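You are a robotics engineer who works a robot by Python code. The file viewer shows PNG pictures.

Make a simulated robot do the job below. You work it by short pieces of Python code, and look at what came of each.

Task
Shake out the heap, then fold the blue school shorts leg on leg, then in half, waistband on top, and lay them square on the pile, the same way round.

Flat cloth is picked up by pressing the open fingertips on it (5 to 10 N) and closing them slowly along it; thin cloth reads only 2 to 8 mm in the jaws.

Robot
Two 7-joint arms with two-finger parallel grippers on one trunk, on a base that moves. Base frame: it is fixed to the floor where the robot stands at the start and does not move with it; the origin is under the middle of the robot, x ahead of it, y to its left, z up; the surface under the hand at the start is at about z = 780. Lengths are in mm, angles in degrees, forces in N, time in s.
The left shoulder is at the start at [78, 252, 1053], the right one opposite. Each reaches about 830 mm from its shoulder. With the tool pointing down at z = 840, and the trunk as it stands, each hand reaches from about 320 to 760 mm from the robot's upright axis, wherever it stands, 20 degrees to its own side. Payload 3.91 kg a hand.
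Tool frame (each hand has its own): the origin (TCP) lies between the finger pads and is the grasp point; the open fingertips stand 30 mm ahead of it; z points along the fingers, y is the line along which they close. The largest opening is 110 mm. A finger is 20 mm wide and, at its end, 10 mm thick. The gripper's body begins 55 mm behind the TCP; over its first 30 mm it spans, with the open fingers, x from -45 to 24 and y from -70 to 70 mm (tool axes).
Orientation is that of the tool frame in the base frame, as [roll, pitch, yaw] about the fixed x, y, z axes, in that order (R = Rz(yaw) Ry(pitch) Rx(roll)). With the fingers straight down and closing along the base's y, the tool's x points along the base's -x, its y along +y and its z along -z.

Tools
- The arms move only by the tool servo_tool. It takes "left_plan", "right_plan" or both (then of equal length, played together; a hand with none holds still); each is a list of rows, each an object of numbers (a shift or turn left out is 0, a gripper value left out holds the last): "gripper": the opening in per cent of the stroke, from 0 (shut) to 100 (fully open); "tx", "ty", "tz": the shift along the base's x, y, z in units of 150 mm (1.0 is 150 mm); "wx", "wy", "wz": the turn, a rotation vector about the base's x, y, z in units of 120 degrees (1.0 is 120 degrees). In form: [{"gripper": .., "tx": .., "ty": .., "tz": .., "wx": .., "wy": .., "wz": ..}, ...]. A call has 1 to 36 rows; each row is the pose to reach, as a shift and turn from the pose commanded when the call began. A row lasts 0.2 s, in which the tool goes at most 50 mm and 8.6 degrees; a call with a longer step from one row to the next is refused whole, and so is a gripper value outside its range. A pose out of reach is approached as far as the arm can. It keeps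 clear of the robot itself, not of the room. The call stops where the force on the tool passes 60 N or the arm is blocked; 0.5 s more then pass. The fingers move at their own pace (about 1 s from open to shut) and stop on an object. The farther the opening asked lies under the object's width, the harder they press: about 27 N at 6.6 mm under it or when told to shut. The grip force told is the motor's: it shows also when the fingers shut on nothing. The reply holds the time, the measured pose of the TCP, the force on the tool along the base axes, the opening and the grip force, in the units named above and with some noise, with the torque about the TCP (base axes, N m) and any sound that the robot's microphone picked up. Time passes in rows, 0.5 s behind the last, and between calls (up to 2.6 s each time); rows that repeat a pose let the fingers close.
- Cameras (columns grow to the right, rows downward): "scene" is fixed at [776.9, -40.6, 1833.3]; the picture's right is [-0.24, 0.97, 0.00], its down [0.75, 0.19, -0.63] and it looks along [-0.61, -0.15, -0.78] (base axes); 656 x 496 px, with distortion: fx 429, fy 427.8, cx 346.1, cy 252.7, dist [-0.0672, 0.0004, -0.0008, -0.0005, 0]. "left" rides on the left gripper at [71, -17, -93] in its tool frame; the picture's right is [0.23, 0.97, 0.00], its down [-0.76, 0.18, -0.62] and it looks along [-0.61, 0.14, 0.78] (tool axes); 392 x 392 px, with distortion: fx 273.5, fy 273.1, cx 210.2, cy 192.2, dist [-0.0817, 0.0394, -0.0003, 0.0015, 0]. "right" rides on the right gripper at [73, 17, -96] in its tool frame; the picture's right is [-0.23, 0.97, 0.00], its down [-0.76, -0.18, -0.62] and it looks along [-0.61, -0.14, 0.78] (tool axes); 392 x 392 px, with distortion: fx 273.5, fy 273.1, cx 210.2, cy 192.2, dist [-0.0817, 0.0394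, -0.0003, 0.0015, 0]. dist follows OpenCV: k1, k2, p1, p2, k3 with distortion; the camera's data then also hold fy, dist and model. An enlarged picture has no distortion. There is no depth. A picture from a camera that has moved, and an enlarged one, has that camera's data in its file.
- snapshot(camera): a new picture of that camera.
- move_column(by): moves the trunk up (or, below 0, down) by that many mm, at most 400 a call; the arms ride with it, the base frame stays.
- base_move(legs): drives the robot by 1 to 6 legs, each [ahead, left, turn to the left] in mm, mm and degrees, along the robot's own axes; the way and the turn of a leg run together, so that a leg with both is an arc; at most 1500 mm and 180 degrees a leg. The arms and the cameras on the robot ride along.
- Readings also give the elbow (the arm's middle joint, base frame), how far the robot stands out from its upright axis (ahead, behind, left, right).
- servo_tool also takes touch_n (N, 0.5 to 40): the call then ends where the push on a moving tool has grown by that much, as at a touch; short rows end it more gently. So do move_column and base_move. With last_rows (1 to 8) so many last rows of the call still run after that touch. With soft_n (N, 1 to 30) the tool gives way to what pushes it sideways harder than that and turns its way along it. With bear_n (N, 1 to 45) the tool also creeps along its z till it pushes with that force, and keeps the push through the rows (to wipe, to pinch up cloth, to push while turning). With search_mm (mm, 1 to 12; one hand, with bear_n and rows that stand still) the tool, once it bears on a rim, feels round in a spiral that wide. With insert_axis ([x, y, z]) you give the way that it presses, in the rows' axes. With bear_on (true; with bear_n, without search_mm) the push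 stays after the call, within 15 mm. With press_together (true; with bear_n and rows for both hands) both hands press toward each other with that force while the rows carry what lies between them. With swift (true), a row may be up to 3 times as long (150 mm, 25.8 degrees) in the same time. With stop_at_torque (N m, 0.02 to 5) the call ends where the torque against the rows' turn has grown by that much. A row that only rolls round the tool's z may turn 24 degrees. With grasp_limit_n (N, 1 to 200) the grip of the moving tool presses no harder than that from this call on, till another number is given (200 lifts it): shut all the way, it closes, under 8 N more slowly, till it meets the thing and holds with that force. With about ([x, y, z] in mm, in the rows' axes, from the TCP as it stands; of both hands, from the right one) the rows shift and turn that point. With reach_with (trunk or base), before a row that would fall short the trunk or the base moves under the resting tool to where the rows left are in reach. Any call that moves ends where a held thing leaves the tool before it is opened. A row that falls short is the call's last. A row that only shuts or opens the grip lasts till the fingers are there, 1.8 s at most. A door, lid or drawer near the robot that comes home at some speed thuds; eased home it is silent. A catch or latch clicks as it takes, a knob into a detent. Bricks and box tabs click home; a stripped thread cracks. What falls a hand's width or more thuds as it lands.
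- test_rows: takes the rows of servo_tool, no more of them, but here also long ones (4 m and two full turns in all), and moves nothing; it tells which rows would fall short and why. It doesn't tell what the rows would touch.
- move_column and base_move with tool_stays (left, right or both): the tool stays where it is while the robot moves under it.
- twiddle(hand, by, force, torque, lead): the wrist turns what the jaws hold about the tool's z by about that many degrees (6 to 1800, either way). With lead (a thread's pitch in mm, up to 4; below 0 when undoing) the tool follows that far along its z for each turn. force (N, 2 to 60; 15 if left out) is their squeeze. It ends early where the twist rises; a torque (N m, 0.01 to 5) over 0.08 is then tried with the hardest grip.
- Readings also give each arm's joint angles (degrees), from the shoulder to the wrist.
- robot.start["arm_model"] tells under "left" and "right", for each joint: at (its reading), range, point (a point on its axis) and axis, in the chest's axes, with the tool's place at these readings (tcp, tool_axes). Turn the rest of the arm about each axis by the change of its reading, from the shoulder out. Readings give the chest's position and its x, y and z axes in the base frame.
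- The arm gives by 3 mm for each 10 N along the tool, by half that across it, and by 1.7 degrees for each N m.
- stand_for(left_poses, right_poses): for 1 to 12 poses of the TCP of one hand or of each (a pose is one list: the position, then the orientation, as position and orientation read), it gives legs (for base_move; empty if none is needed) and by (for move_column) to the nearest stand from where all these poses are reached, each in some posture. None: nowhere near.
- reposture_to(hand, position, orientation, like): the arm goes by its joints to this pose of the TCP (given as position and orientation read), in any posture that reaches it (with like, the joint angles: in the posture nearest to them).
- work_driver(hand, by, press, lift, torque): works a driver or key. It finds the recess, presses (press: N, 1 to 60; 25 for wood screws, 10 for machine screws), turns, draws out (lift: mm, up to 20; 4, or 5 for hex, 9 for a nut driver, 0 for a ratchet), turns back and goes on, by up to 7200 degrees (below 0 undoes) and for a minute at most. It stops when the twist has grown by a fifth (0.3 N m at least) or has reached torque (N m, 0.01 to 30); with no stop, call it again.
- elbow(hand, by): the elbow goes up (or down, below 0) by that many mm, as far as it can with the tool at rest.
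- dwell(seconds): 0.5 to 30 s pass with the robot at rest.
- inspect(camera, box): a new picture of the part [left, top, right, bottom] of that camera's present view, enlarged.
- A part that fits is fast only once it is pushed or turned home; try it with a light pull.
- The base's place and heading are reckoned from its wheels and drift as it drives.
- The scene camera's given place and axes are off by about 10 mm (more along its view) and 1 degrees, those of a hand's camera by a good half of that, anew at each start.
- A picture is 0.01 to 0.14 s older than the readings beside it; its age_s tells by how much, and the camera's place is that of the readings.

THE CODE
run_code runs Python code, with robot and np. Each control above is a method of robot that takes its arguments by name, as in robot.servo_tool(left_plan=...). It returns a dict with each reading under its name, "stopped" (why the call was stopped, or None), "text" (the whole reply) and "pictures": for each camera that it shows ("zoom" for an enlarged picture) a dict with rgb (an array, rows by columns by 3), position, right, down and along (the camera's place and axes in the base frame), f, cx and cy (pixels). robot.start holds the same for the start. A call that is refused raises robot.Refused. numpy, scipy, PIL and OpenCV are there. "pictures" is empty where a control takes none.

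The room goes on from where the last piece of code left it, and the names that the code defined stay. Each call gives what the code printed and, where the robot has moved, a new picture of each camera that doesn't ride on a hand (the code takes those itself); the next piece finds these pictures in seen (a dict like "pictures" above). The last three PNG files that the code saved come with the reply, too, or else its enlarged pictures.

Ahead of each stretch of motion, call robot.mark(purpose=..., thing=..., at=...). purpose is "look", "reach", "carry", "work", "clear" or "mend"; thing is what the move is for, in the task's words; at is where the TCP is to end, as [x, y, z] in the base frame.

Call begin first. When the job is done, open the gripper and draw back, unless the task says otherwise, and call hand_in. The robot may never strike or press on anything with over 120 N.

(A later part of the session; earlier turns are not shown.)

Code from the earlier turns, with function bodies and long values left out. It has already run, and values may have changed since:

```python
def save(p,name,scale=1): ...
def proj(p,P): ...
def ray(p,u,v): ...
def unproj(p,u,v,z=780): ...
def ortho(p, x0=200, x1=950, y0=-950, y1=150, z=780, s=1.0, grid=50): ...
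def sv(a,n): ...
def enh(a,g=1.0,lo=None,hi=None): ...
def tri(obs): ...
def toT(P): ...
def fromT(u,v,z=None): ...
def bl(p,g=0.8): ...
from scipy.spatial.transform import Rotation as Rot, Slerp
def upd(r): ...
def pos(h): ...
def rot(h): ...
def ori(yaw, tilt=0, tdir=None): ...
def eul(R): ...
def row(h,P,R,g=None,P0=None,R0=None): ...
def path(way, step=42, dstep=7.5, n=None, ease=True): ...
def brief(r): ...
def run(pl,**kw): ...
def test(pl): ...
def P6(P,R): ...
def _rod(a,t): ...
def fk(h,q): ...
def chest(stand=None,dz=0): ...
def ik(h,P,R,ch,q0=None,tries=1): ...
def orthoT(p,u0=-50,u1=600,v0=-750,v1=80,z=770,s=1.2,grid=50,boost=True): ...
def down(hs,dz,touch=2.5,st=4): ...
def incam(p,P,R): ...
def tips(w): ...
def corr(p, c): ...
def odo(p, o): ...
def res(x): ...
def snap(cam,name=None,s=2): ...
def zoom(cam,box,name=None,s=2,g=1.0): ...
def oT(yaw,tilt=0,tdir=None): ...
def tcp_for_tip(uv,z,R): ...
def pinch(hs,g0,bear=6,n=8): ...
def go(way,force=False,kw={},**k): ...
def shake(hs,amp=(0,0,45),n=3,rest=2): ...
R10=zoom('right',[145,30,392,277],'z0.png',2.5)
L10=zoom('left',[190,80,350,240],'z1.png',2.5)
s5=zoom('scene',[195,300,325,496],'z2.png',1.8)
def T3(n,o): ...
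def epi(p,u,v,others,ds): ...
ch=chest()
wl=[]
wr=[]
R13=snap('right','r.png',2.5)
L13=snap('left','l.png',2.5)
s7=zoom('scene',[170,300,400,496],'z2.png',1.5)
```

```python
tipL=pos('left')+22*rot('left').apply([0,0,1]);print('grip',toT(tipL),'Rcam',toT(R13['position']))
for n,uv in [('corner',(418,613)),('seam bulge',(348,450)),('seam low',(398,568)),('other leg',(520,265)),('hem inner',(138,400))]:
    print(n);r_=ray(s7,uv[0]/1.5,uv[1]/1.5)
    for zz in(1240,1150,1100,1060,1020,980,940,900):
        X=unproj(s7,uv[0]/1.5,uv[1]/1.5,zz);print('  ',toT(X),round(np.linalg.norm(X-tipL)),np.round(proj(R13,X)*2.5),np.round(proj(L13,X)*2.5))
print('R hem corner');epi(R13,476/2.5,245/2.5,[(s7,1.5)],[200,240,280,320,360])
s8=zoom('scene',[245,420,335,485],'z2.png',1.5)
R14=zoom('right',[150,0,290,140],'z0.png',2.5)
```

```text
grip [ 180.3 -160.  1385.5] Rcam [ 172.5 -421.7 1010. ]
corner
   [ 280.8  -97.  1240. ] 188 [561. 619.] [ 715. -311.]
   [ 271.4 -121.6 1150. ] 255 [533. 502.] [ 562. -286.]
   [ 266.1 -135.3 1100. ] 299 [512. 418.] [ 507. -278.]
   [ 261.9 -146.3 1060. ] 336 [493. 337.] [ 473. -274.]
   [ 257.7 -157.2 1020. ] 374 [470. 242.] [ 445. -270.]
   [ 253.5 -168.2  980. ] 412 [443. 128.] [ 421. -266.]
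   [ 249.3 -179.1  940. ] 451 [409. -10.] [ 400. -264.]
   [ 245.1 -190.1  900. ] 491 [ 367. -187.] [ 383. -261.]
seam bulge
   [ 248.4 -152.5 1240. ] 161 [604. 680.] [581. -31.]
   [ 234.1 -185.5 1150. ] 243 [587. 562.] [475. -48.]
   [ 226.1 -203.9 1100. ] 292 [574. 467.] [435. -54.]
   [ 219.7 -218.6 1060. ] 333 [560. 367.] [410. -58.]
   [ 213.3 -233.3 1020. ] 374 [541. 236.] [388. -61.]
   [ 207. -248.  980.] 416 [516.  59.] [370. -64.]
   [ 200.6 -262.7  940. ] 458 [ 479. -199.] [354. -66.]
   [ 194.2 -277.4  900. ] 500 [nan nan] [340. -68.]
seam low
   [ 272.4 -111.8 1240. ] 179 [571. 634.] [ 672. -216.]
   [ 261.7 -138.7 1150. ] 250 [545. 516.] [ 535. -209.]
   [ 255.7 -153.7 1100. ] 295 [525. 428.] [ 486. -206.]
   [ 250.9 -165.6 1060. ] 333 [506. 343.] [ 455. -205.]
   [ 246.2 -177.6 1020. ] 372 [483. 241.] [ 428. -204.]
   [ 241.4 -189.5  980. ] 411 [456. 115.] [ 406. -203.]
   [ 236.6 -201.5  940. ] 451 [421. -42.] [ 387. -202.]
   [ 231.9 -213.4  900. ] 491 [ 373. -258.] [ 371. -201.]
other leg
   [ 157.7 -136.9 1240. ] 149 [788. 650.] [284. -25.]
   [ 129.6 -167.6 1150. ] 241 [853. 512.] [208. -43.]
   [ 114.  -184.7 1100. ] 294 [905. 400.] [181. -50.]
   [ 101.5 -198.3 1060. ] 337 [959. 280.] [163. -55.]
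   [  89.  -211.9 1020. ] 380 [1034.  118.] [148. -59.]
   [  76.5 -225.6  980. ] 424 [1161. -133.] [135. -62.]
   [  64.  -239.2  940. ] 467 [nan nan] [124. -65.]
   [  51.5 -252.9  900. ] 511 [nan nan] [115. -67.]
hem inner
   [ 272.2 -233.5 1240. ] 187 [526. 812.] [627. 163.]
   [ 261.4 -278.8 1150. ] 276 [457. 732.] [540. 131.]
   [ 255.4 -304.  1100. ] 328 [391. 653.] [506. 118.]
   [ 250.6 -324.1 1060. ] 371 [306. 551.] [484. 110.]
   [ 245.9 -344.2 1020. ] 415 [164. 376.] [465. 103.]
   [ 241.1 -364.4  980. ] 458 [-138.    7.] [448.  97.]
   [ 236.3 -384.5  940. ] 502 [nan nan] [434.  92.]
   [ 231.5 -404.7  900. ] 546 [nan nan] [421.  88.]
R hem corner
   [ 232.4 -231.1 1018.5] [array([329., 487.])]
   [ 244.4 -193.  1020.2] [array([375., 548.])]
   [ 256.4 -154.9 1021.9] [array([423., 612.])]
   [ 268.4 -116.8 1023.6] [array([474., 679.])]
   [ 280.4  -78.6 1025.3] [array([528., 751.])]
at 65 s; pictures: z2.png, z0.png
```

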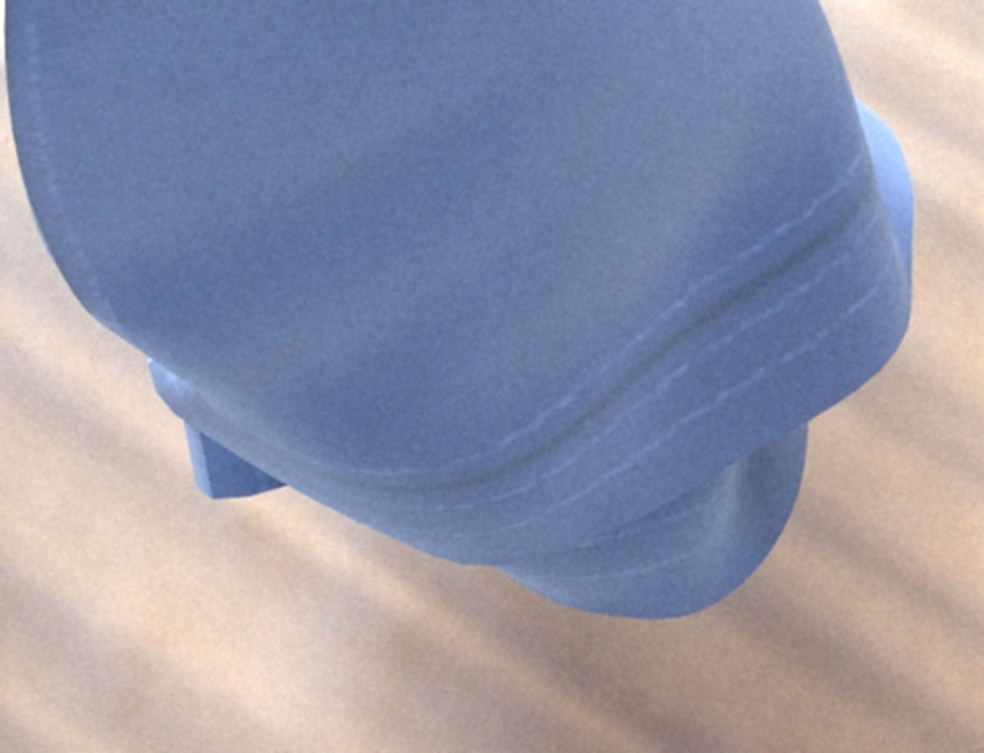

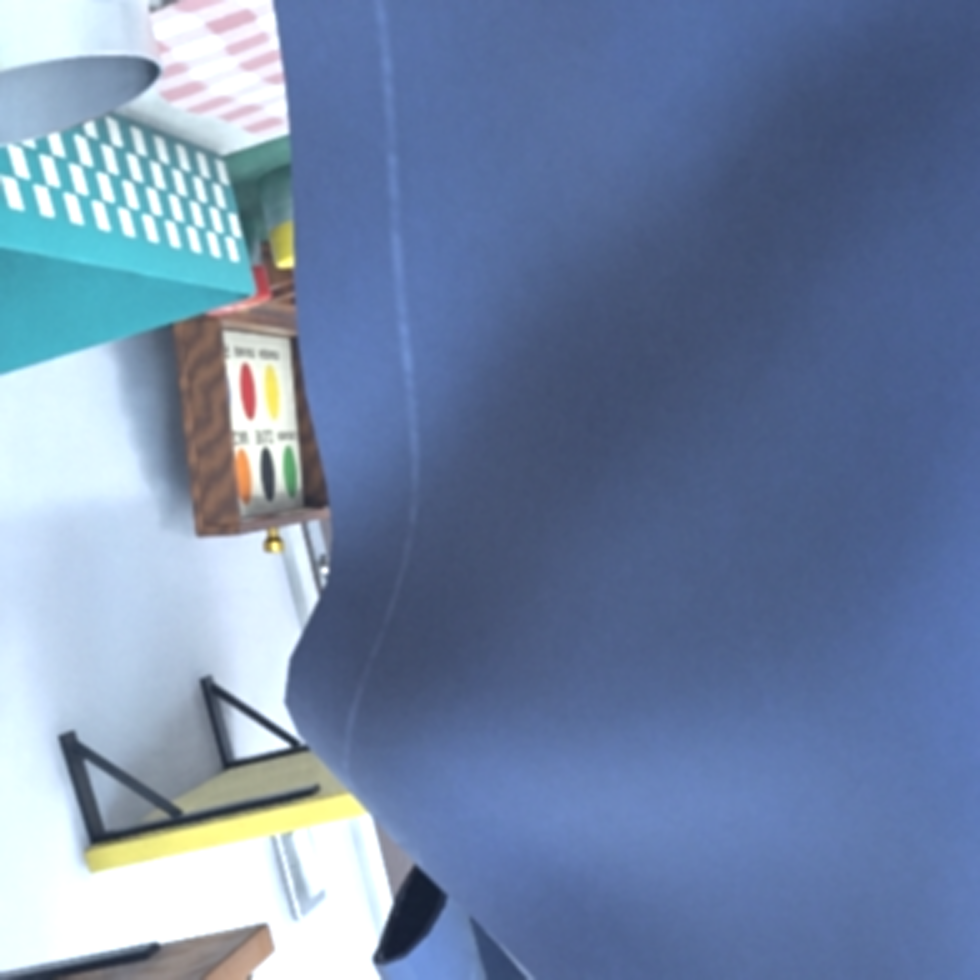

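```python
R=oT(232,30,-60)
robot.mark(purpose='reach',thing='waistband corner of the hanging shorts',at=list(fromT(240,-310,1045)))
r=go({'left':[(fromT(140,-155,1385)-22*R.apply([0,0,1]),R,0)],'right':[(fromT(245,-315,1045),oT(98,70),60)]},step=14,dstep=5)
R15=snap('right','r.png',2.5)
s9=zoom('scene',[200,330,360,480],'z2.png',1.5)
R16=zoom('right',[130,10,310,190],'z0.png',2.5)
```

```text
t 66.3 stopped None
left [ 519.8 -193.9 1404. ] T [ 134.8 -145.1 1404. ] o [152.1, 11.2, 34.7] F [0.2, 0.1, -1.3] w 2.7 g 27.3 elb [   4.2  201.3 1431. ] q [152.5, 28.9, -85.2, 91.2, -54.8, 83.7, 127.4]
right [ 583.8 -386.1 1045.5] T [ 244.3 -315.5 1045.5] o [179.5, 70.3, -97.1] F [0.2, 0.5, 0.1] w 66.0 g 0.2 elb [ -13.2 -616.4 1077.1] q [75.2, 36.3, -54.0, 78.8, 128.1, -73.8, -74.1]
  > left joints allow a turn about the tool's z of: [310.0, -50.0]
  > right joints allow a turn about the tool's z of: [260.0, -100.0]
at 68 s; pictures: scene, r.png, z2.png, z0.png
```

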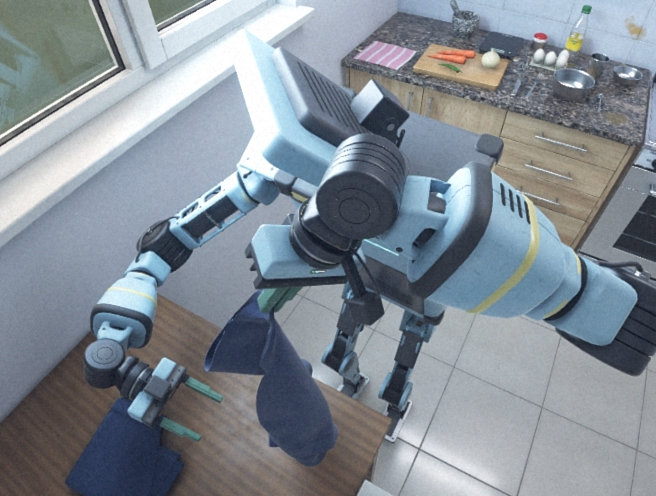

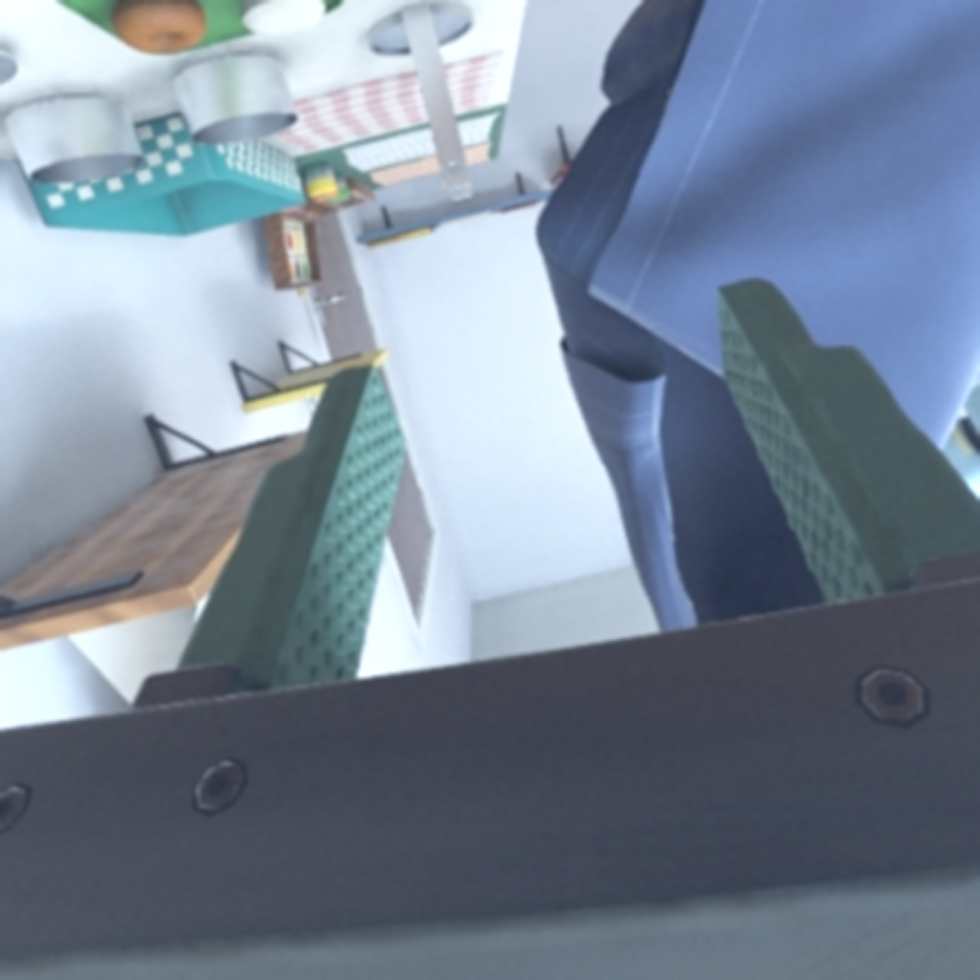

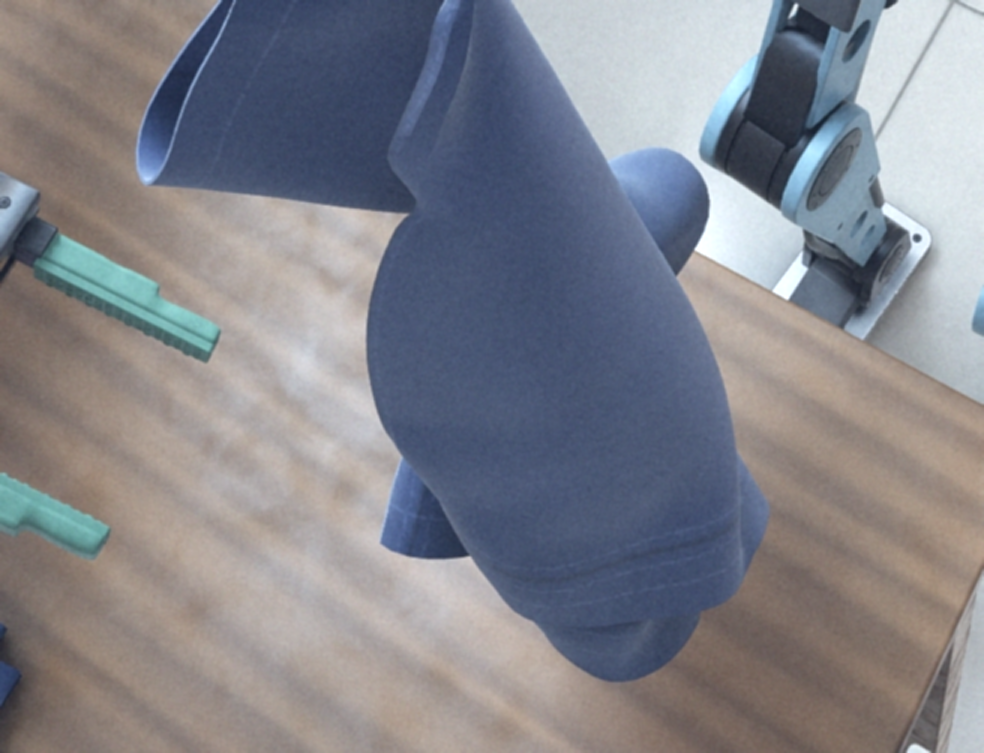

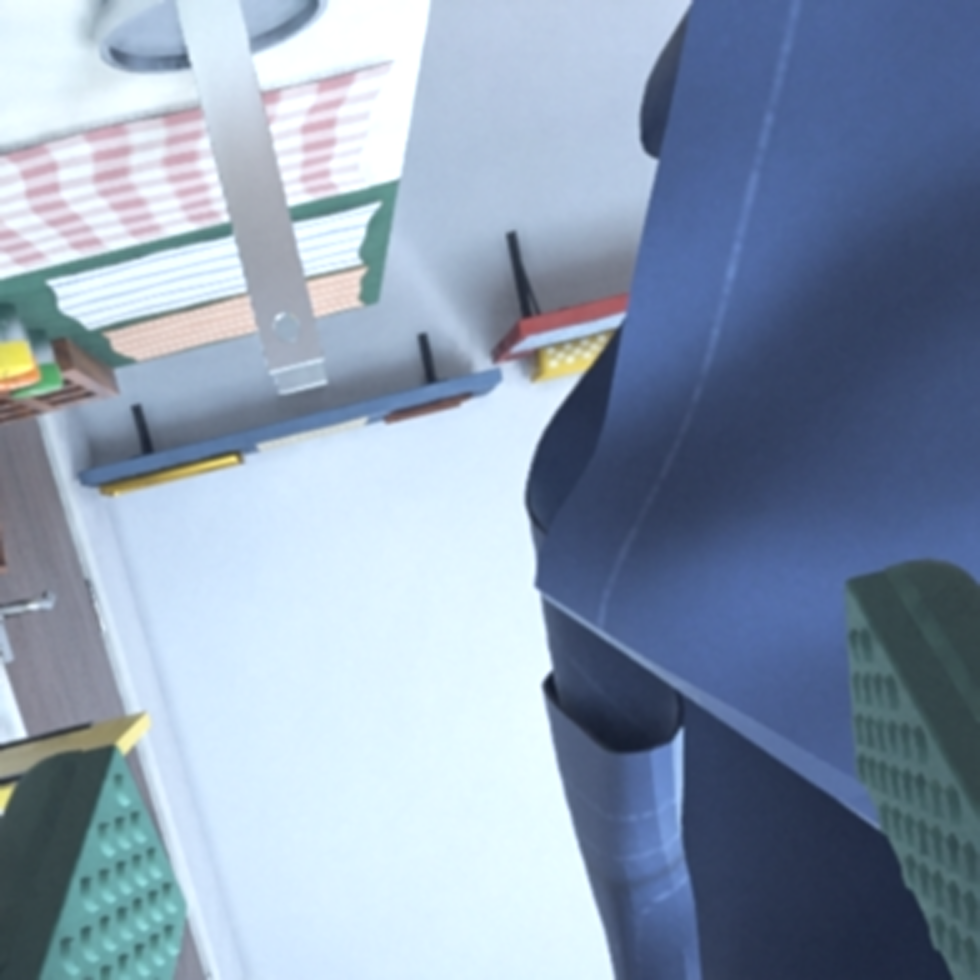

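```python
R15=snap('right','r.png',2.5)
s9=zoom('scene',[200,330,360,480],'z2.png',1.5)
R16=zoom('right',[190,80,310,200],'z0.png',2.5)
print(toT(R15['position']))
```

```text
[ 248.  -423.6 1013.7]
at 71 s; pictures: r.png, z2.png, z0.png
```

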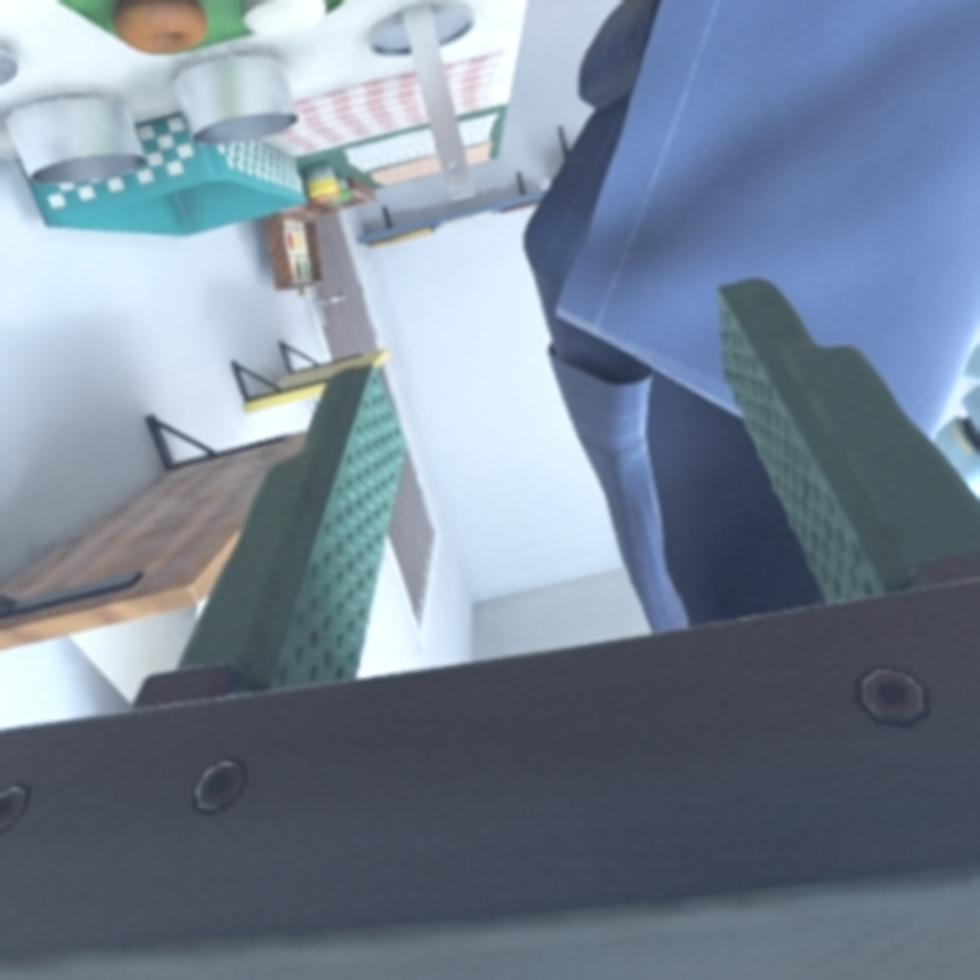

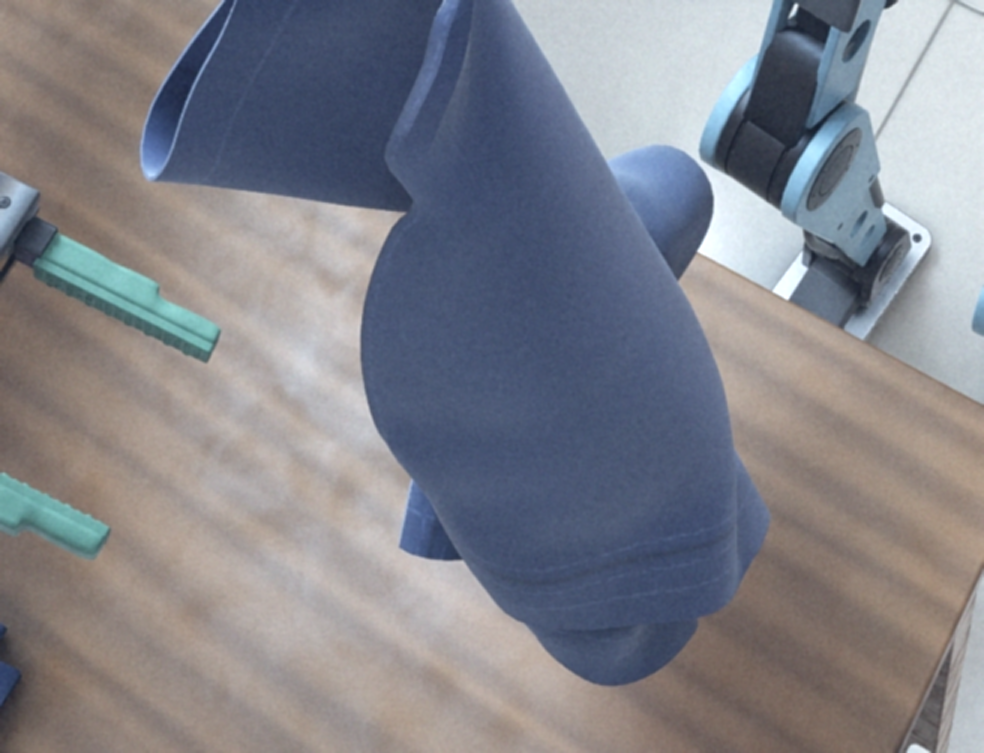

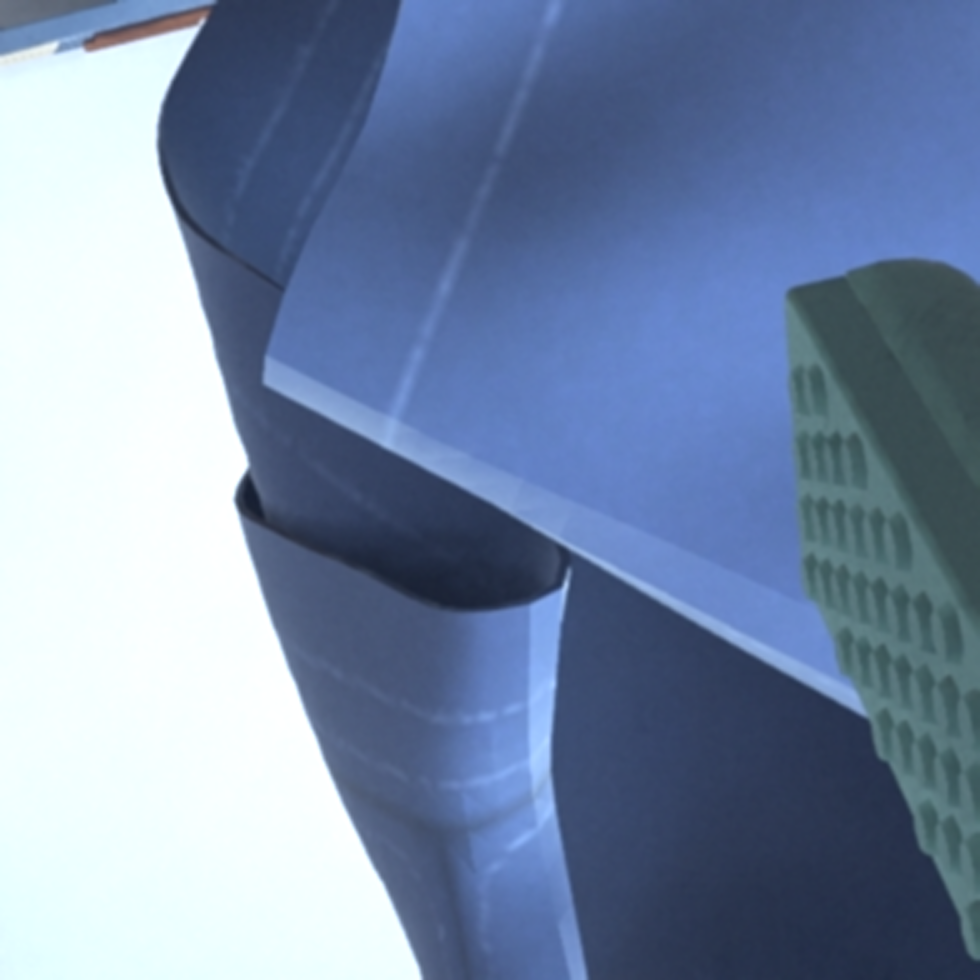

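```python
tipL2=pos('left')+22*rot('left').apply([0,0,1])
H=T3('hem corner',[(R15,557/2.5,315/2.5),(s9,400/1.5,547/1.5)])
def moved(p,ang,a,b):
    Rz=Rot.from_euler('z',ang,degrees=True);q=dict(p);q['position']=Rz.apply(p['position']-a)+b
    for k in('right','down','along'):q[k]=Rz.apply(p[k])
    return q
for ang in(-14,-18,-22):
    R13m=moved(R13,ang,tipL,tipL2);s7m=moved(s7,ang,tipL,tipL2)
    T3(f'{ang} hem',[(R15,557/2.5,315/2.5),(R13m,476/2.5,245/2.5)])
    T3(f'{ang} hem s',[(R15,557/2.5,315/2.5),(s7m,418/1.5,613/1.5)])
    T3(f'{ang} rim',[(R15,548/2.5,350/2.5),(R13m,510/2.5,343/2.5)])
print('seam rim');r_=ray(R16,470/2.5,608/2.5)
for d in(220,240,260,280,300,320,340):
    X=R16['position']+d*r_;print(d,toT(X),round(np.linalg.norm(X-tipL2)),np.round(proj(s9,X)*1.5))
print('seam higher');epi(R15,668/2.5,610/2.5,[(s9,1.5)],[220,240,260,280,300,320])
print('seam mid');epi(R15,630/2.5,490/2.5,[(s9,1.5)],[220,240,260,280,300,320])
```

```text
hem corner [ 229.2 -181.4 1034.2] [2.2 2.2]
-14 hem [ 224.4 -154.5 1029.5] [7.5 7.5]
-14 hem s [ 222.3 -166.1 1036.6] [3.5 3.5]
-14 rim [ 228.9 -138.6 1059.6] [8.2 8.2]
-18 hem [ 224.8 -159.3 1029.3] [7.2 7.2]
-18 hem s [ 222.  -171.5 1036.4] [4.2 4.2]
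-18 rim [ 229.4 -145.3 1059.1] [8.6 8.6]
-22 hem [ 225.4 -163.9 1029.1] [7. 7.]
-22 hem s [ 221.5 -176.8 1036.2] [5.2 5.2]
-22 rim [ 229.8 -151.5 1058.7] [9. 9.]
seam rim
220 [ 214.7 -210.6 1057.9] 340 [352. 445.]
240 [ 211.6 -191.3 1061.9] 333 [397. 461.]
260 [ 208.6 -171.9 1065.9] 327 [444. 476.]
280 [ 205.6 -152.6 1069.9] 322 [491. 492.]
300 [ 202.5 -133.2 1073.9] 318 [540. 508.]
320 [ 199.5 -113.9 1077.9] 315 [589. 525.]
340 [ 196.5  -94.5 1081.9] 314 [640. 542.]
seam higher
   [ 217.7 -236.5 1125.4] [array([250., 353.])]
   [ 214.9 -219.5 1135.6] [array([288., 359.])]
   [ 212.2 -202.5 1145.7] [array([327., 365.])]
   [ 209.4 -185.5 1155.9] [array([368., 372.])]
   [ 206.7 -168.4 1166. ] [array([410., 379.])]
   [ 203.9 -151.4 1176.2] [array([453., 386.])]
seam mid
   [ 219.6 -219.2 1090.1] [array([307., 416.])]
   [ 217.  -200.6 1097. ] [array([350., 429.])]
   [ 214.4 -182.1 1104. ] [array([394., 442.])]
   [ 211.8 -163.5 1110.9] [array([439., 456.])]
   [ 209.3 -144.9 1117.8] [array([485., 470.])]
   [ 206.7 -126.3 1124.8] [array([533., 484.])]
at 71 s; pictures: none, as the robot has not moved
```

```python
Rw=oT(97,90)
robot.mark(purpose='reach',thing='waistband corner of the hanging shorts',at=list(fromT(213,-172,1092)))
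r=go({'right':[(fromT(222,-248,1092),Rw,54)]},step=22,dstep=5)
R17=snap('right','r.png',2.5)
s10=zoom('scene',[200,330,360,480],'z2.png',1.5)
```

```text
t 72.1 stopped None
left [ 519.4 -194.9 1403.4] T [ 134.7 -146.2 1403.4] o [151.9, 10.8, 34.7] F [0.3, 0.2, -1.0] w 2.7 g 27.0 elb [   3.6  200.1 1432.1] q [152.7, 28.8, -85.3, 91.4, -55.1, 83.7, 127.4]
right [ 579.6 -315.3 1091.7] T [ 222.7 -248.  1091.7] o [-127.8, 89.7, -44.9] F [0.2, 0.5, -0.2] w 59.2 g 0.2 elb [ -17.2 -588.5 1039. ] q [68.1, 30.6, -48.3, 85.5, 137.5, -63.6, -75.3]
  > right joints allow a turn about the tool's z of: [260.0, -110.0]
at 73 s; pictures: scene, r.png, z2.png
```

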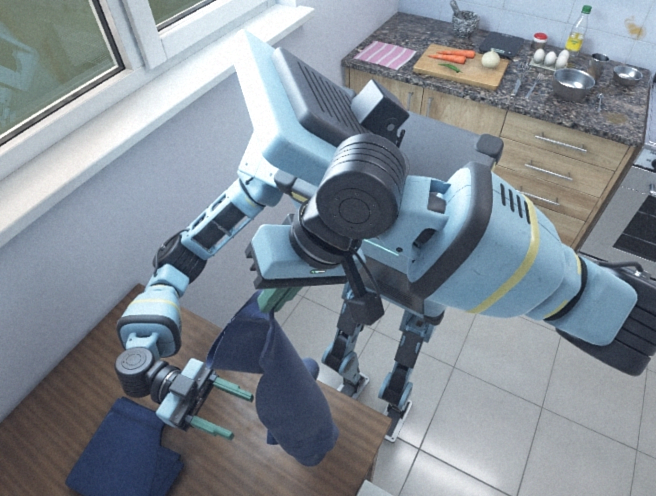

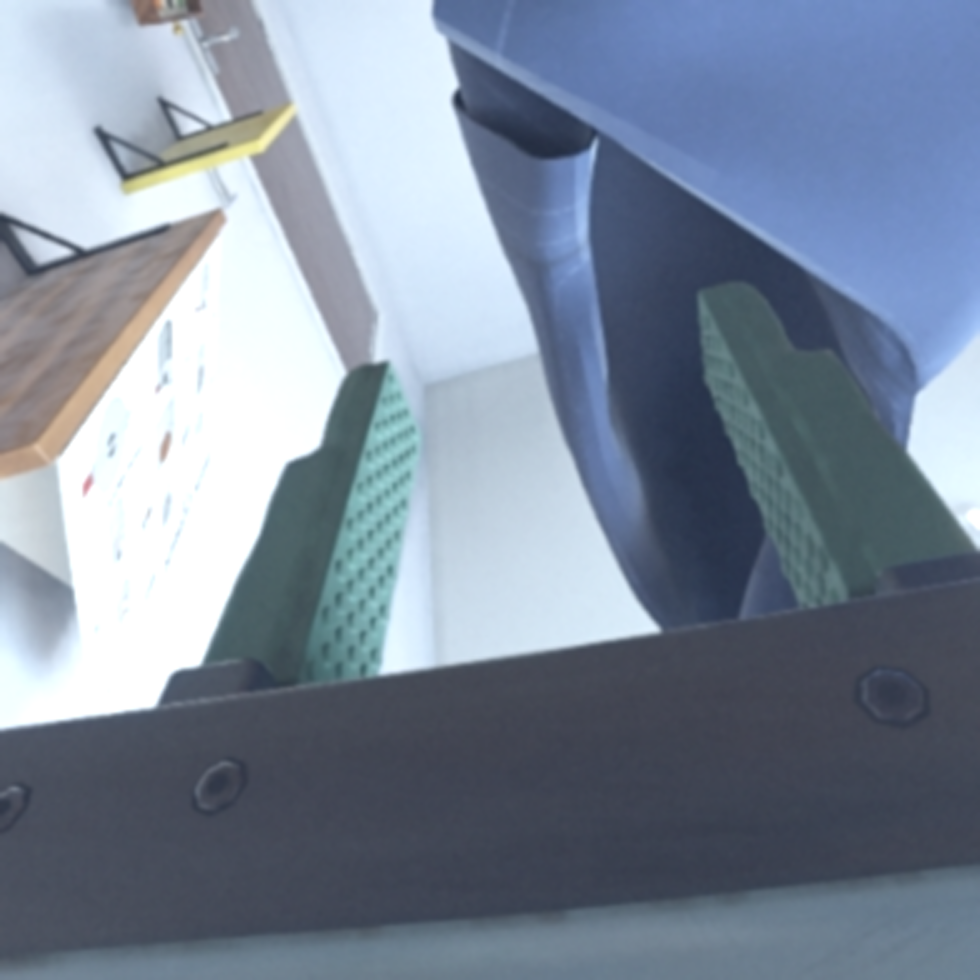

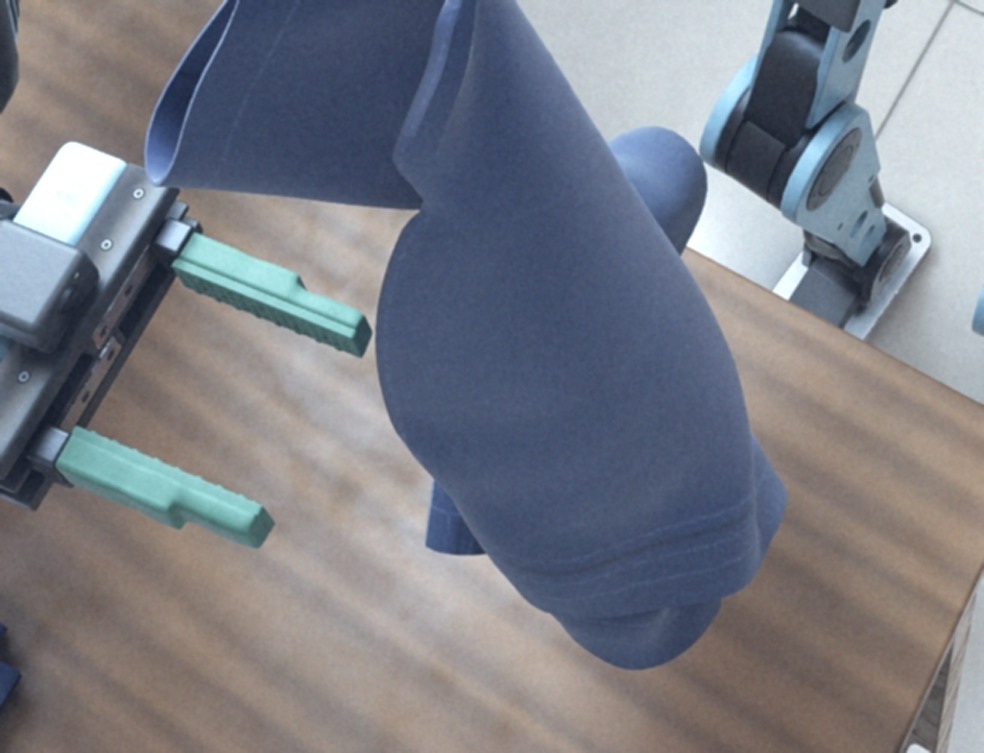

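```python
R18=snap('right','r.png',2.5)
s11=zoom('scene',[200,330,360,480],'z2.png',1.5)
T3('rim',[(R16,470/2.5,608/2.5),(R17,546/2.5,157/2.5)])
T3('rim left',[(R16,236/2.5,497/2.5),(R17,452/2.5,100/2.5)])
T3('rim right',[(R16,570/2.5,560/2.5),(R17,598/2.5,140/2.5)])
T3('band low',[(R16,450/2.5,832/2.5),(R17,545/2.5,262/2.5)])
T3('hem corner',[(R17,436/2.5,28/2.5),(s10,426/1.5,546/1.5)])
r_=ray(R17,546/2.5,157/2.5)
for d in(160,180,200,220):
    X=R17['position']+d*r_;print(d,toT(X),np.round(proj(s10,X)*1.5))
for uv in[(905,345),(750,235),(640,165)]:
    print(uv,[toT(R17['position']+d*ray(R17,uv[0]/2.5,uv[1]/2.5)) for d in(170,200,230)])
```

```text
rim [ 194.   -77.8 1084.9] [0.5 0.5]
rim left [ 220.9    8.2 1069.4] [1.2 1.2]
rim right [ 177.5  -87.1 1080.7] [1.3 1.3]
band low [ 203.8  -78.6 1121.3] [0.7 0.7]
hem corner [ 223.9 -173.7 1032.1] [2.3 2.3]
160 [ 206.4 -184.2 1060.6] [422. 459.]
180 [ 204.2 -164.8 1064.9] [467. 476.]
200 [ 202.  -145.4 1069.3] [514. 494.]
220 [ 199.8 -126.  1073.6] [561. 512.]
(905, 345) [array([ 141.9, -216.9, 1110.4]), array([ 127.3, -195.2, 1125.3]), array([ 112.8, -173.6, 1140.2])]
(750, 235) [array([ 165.7, -191.8, 1087. ]), array([ 155.4, -165.8, 1097.8]), array([ 145. , -139.8, 1108.6])]
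(640, 165) [array([ 185.4, -179.5, 1068.9]), array([ 178.6, -151.3, 1076.5]), array([ 171.8, -123. , 1084. ])]
at 74 s; pictures: r.png, z2.png
```

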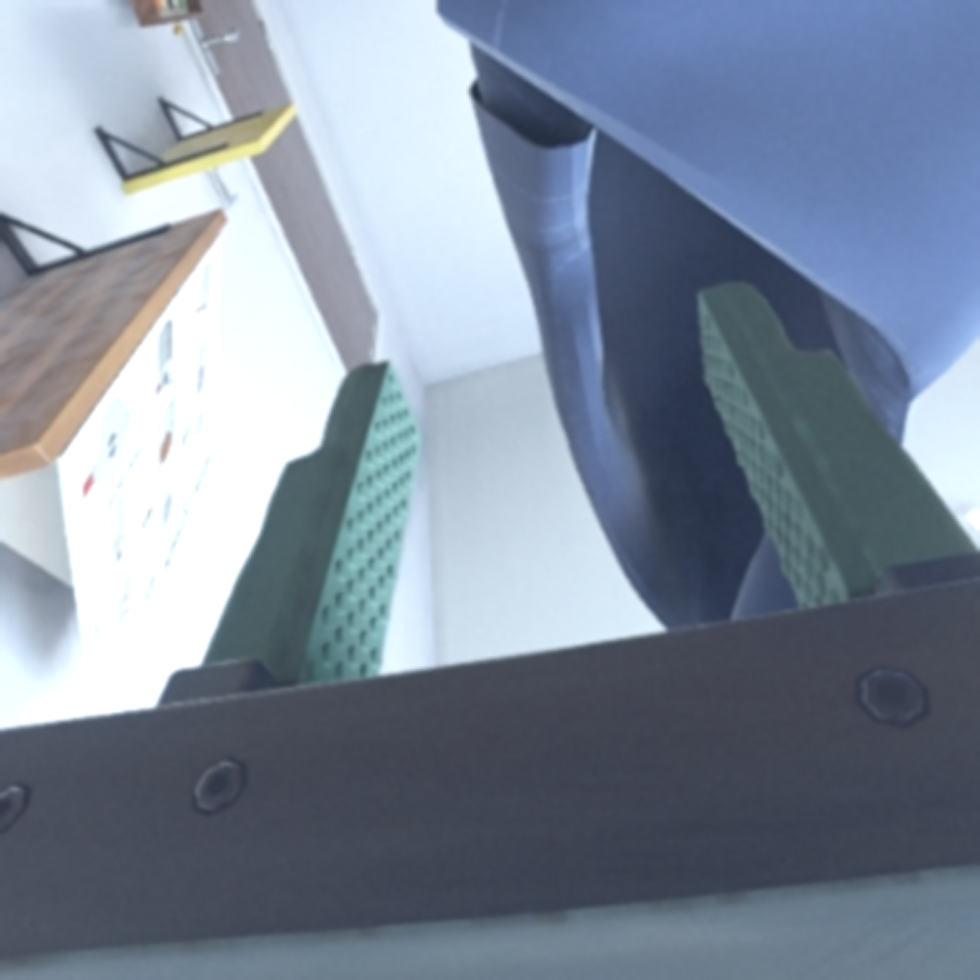

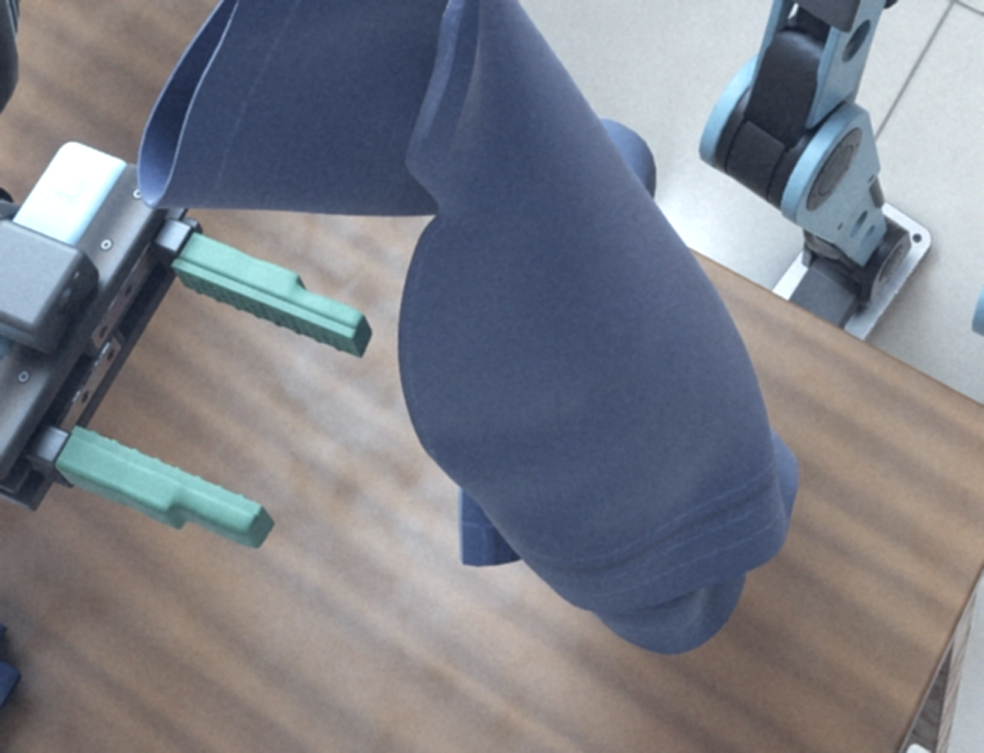

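```python
robot.mark(purpose='reach',thing='waistband corner of the hanging shorts',at=list(fromT(203,-125,1097)))
r=go({'right':[(fromT(211,-172,1097),Rw,54)]},step=16,dstep=5)
R19=snap('right','r.png',2.5)
s12=zoom('scene',[200,330,360,480],'z2.png',1.5)
```

```text
t 75.5 stopped None
left [ 519.4 -194.7 1403.4] T [ 134.6 -146.  1403.4] o [151.9, 10.8, 34.7] F [0.4, 0.1, -1.3] w 2.7 g 27.2 elb [   3.6  200.1 1432.1] q [152.6, 28.8, -85.3, 91.5, -55.2, 83.6, 127.4]
right [ 585.9 -238.2 1097.2] T [ 209.8 -171.7 1097.2] o [-2.0, 89.8, 80.5] F [0.3, 0.6, -0.2] w 59.2 g 0.0 elb [  -0.5 -553.2 1034.1] q [69.3, 24.2, -52.8, 88.7, 132.7, -53.9, -71.4]
  > right joints allow a turn about the tool's z of: [260.0, -110.0]
at 76 s; pictures: scene, r.png, z2.png
```

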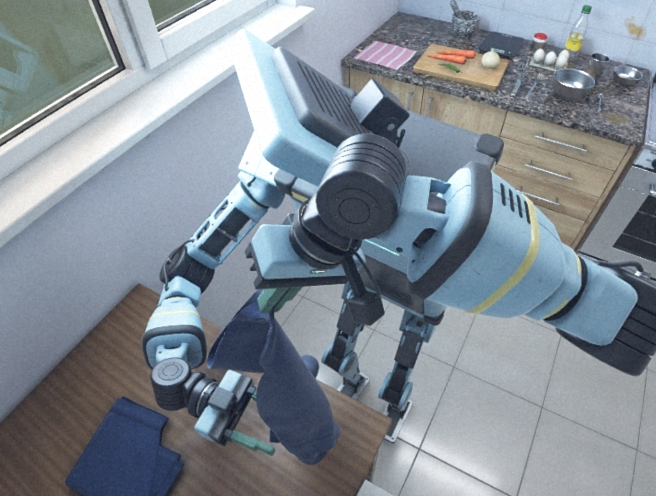

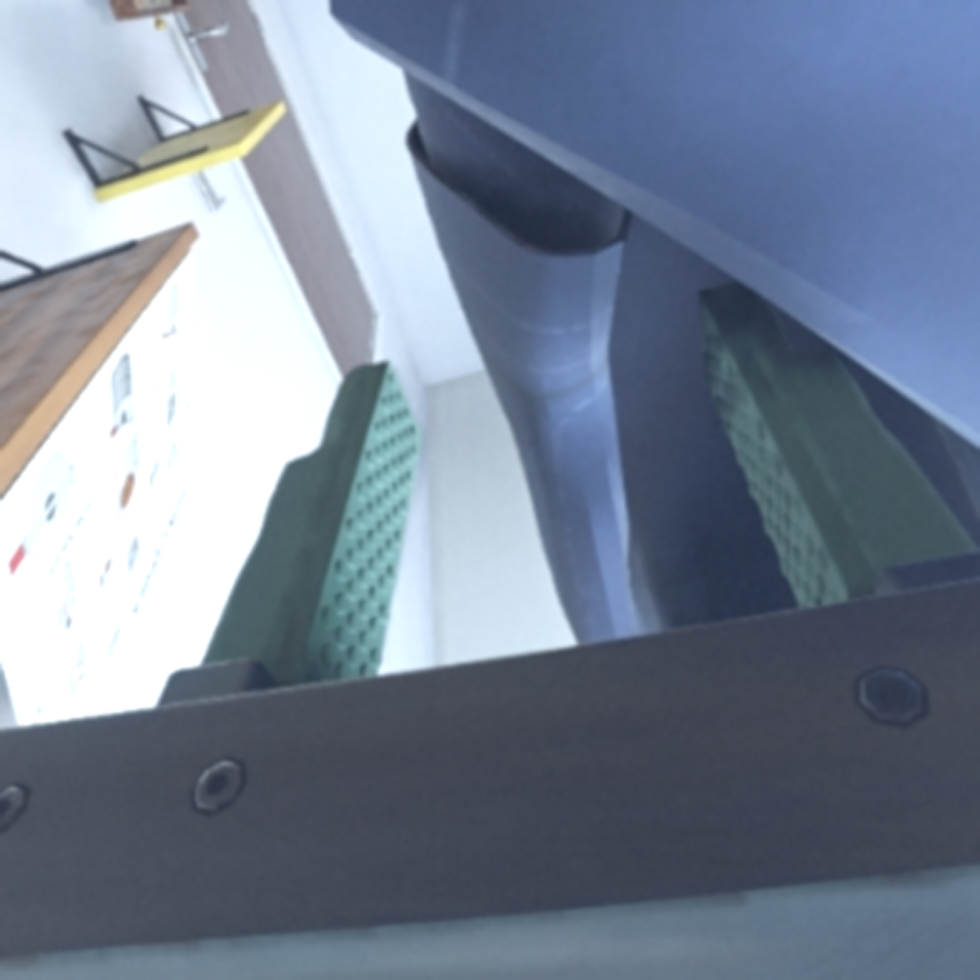

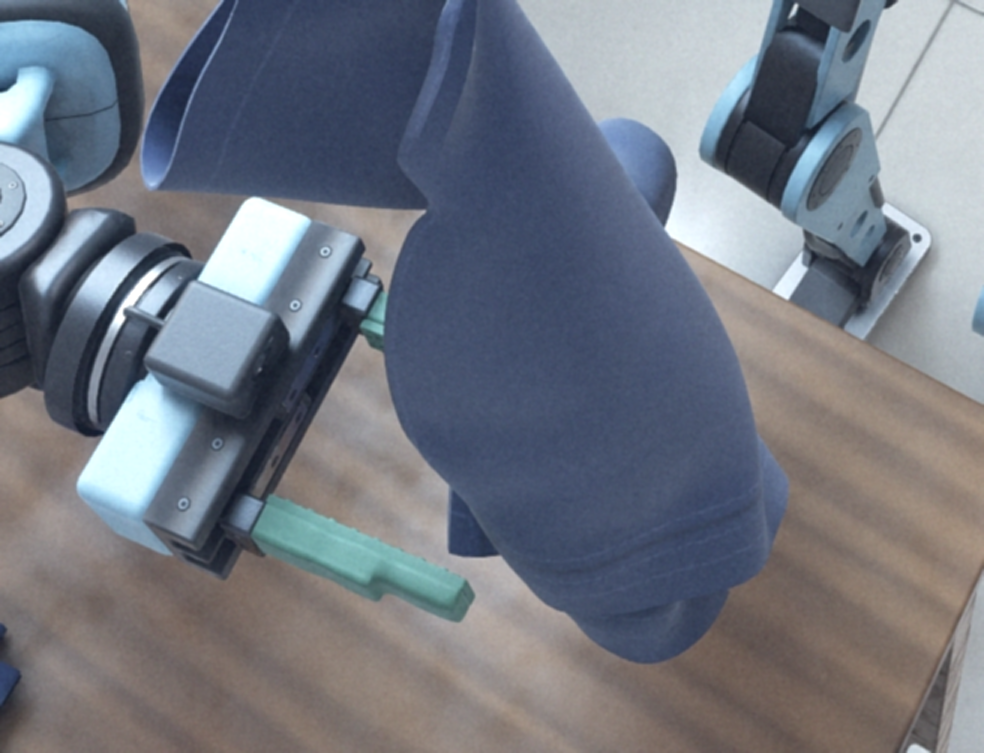

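```python
X=T3('rim',[(R16,470/2.5,608/2.5),(R17,546/2.5,157/2.5),(R18,552/2.5,147/2.5),(R19,560/2.5,253/2.5)])
X2=T3('groove',[(R16,450/2.5,832/2.5),(R17,545/2.5,262/2.5),(R18,550/2.5,252/2.5),(R19,550/2.5,400/2.5)])
Ri=rot('right').inv();print('tool',Ri.apply(X-pos('right')),Ri.apply(X2-pos('right')))
a1,a2=ray(R19,560/2.5,253/2.5),ray(R19,550/2.5,400/2.5);ang=np.arccos(a1@a2)
b1,b2=ray(R17,546/2.5,157/2.5),ray(R17,545/2.5,262/2.5);ang2=np.arccos(b1@b2)
print(ang,ang2,np.linalg.norm(R19['position']-R17['position']))
for d in(140,150,160,170,180): print(d,Ri.apply(R19['position']+d*a1-pos('right')),Ri.apply(R19['position']+d*a2-pos('right')),toT(R19['position']+d*a1))
```

```text
rim [ 203.5 -162.9 1066. ] [4.  0.7 2.9 2.8]
groove [ 209.6 -154.4 1094.9] [4.9 0.9 3.9 2.5]
tool [31.2  5.2  9.4] [ 2.4 -1.9 17.2]
0.20690607338632072 0.13685662817322553 77.8459738910302
140 [18.5  6.9 40.8] [-6.4 -1.2 28.4] [ 198.2 -132.  1078.9]
150 [15.1  6.7 50.2] [-11.6  -2.   36.9] [ 197.3 -122.6 1082.3]
160 [11.6  6.4 59.6] [-16.8  -2.8  45.4] [ 196.4 -113.3 1085.8]
170 [ 8.2  6.2 69. ] [-21.9  -3.6  53.9] [ 195.5 -103.9 1089.2]
180 [ 4.8  6.  78.4] [-27.1  -4.4  62.4] [ 194.6  -94.6 1092.6]
at 76 s; pictures: none, as the robot has not moved
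```

```python
P=pos('right')+rot('right').apply([7,1,18])
robot.mark(purpose='reach',thing='waistband corner of the hanging shorts',at=list(P))
rows=[row('right',pos('right')+(P-pos('right'))*f,rot('right'),g) for f,g in[(.4,54),(.8,50),(1,40),(1,28),(1,16),(1,6),(1,0),(1,0),(1,0)]]
r=run({'right_plan':rows})
R20=snap('right','r.png',2.5)
s13=zoom('scene',[200,330,360,480],'z2.png',1.5)
```

```text
t 84.1 stopped None
left [ 519.5 -194.7 1403.5] T [ 134.7 -145.9 1403.5] o [151.9, 10.8, 34.7] F [0.2, 0.2, -0.9] w 2.7 g 27.0 elb [   3.6  200.1 1432.1] q [152.7, 28.8, -85.3, 91.4, -55.2, 83.6, 127.4]
right [ 587.8 -220.9 1090. ] T [ 207.4 -154.5 1090. ] o [8.0, 89.8, 90.4] F [0.3, 0.7, -0.2] w 3.1 g 27.3 elb [   2.2 -542.3 1028.9] q [68.8, 22.2, -53.6, 88.2, 131.2, -52.5, -71.4]
  > right joints allow a turn about the tool's z of: [260.0, -110.0]
at 84 s; pictures: scene, r.png, z2.png
```

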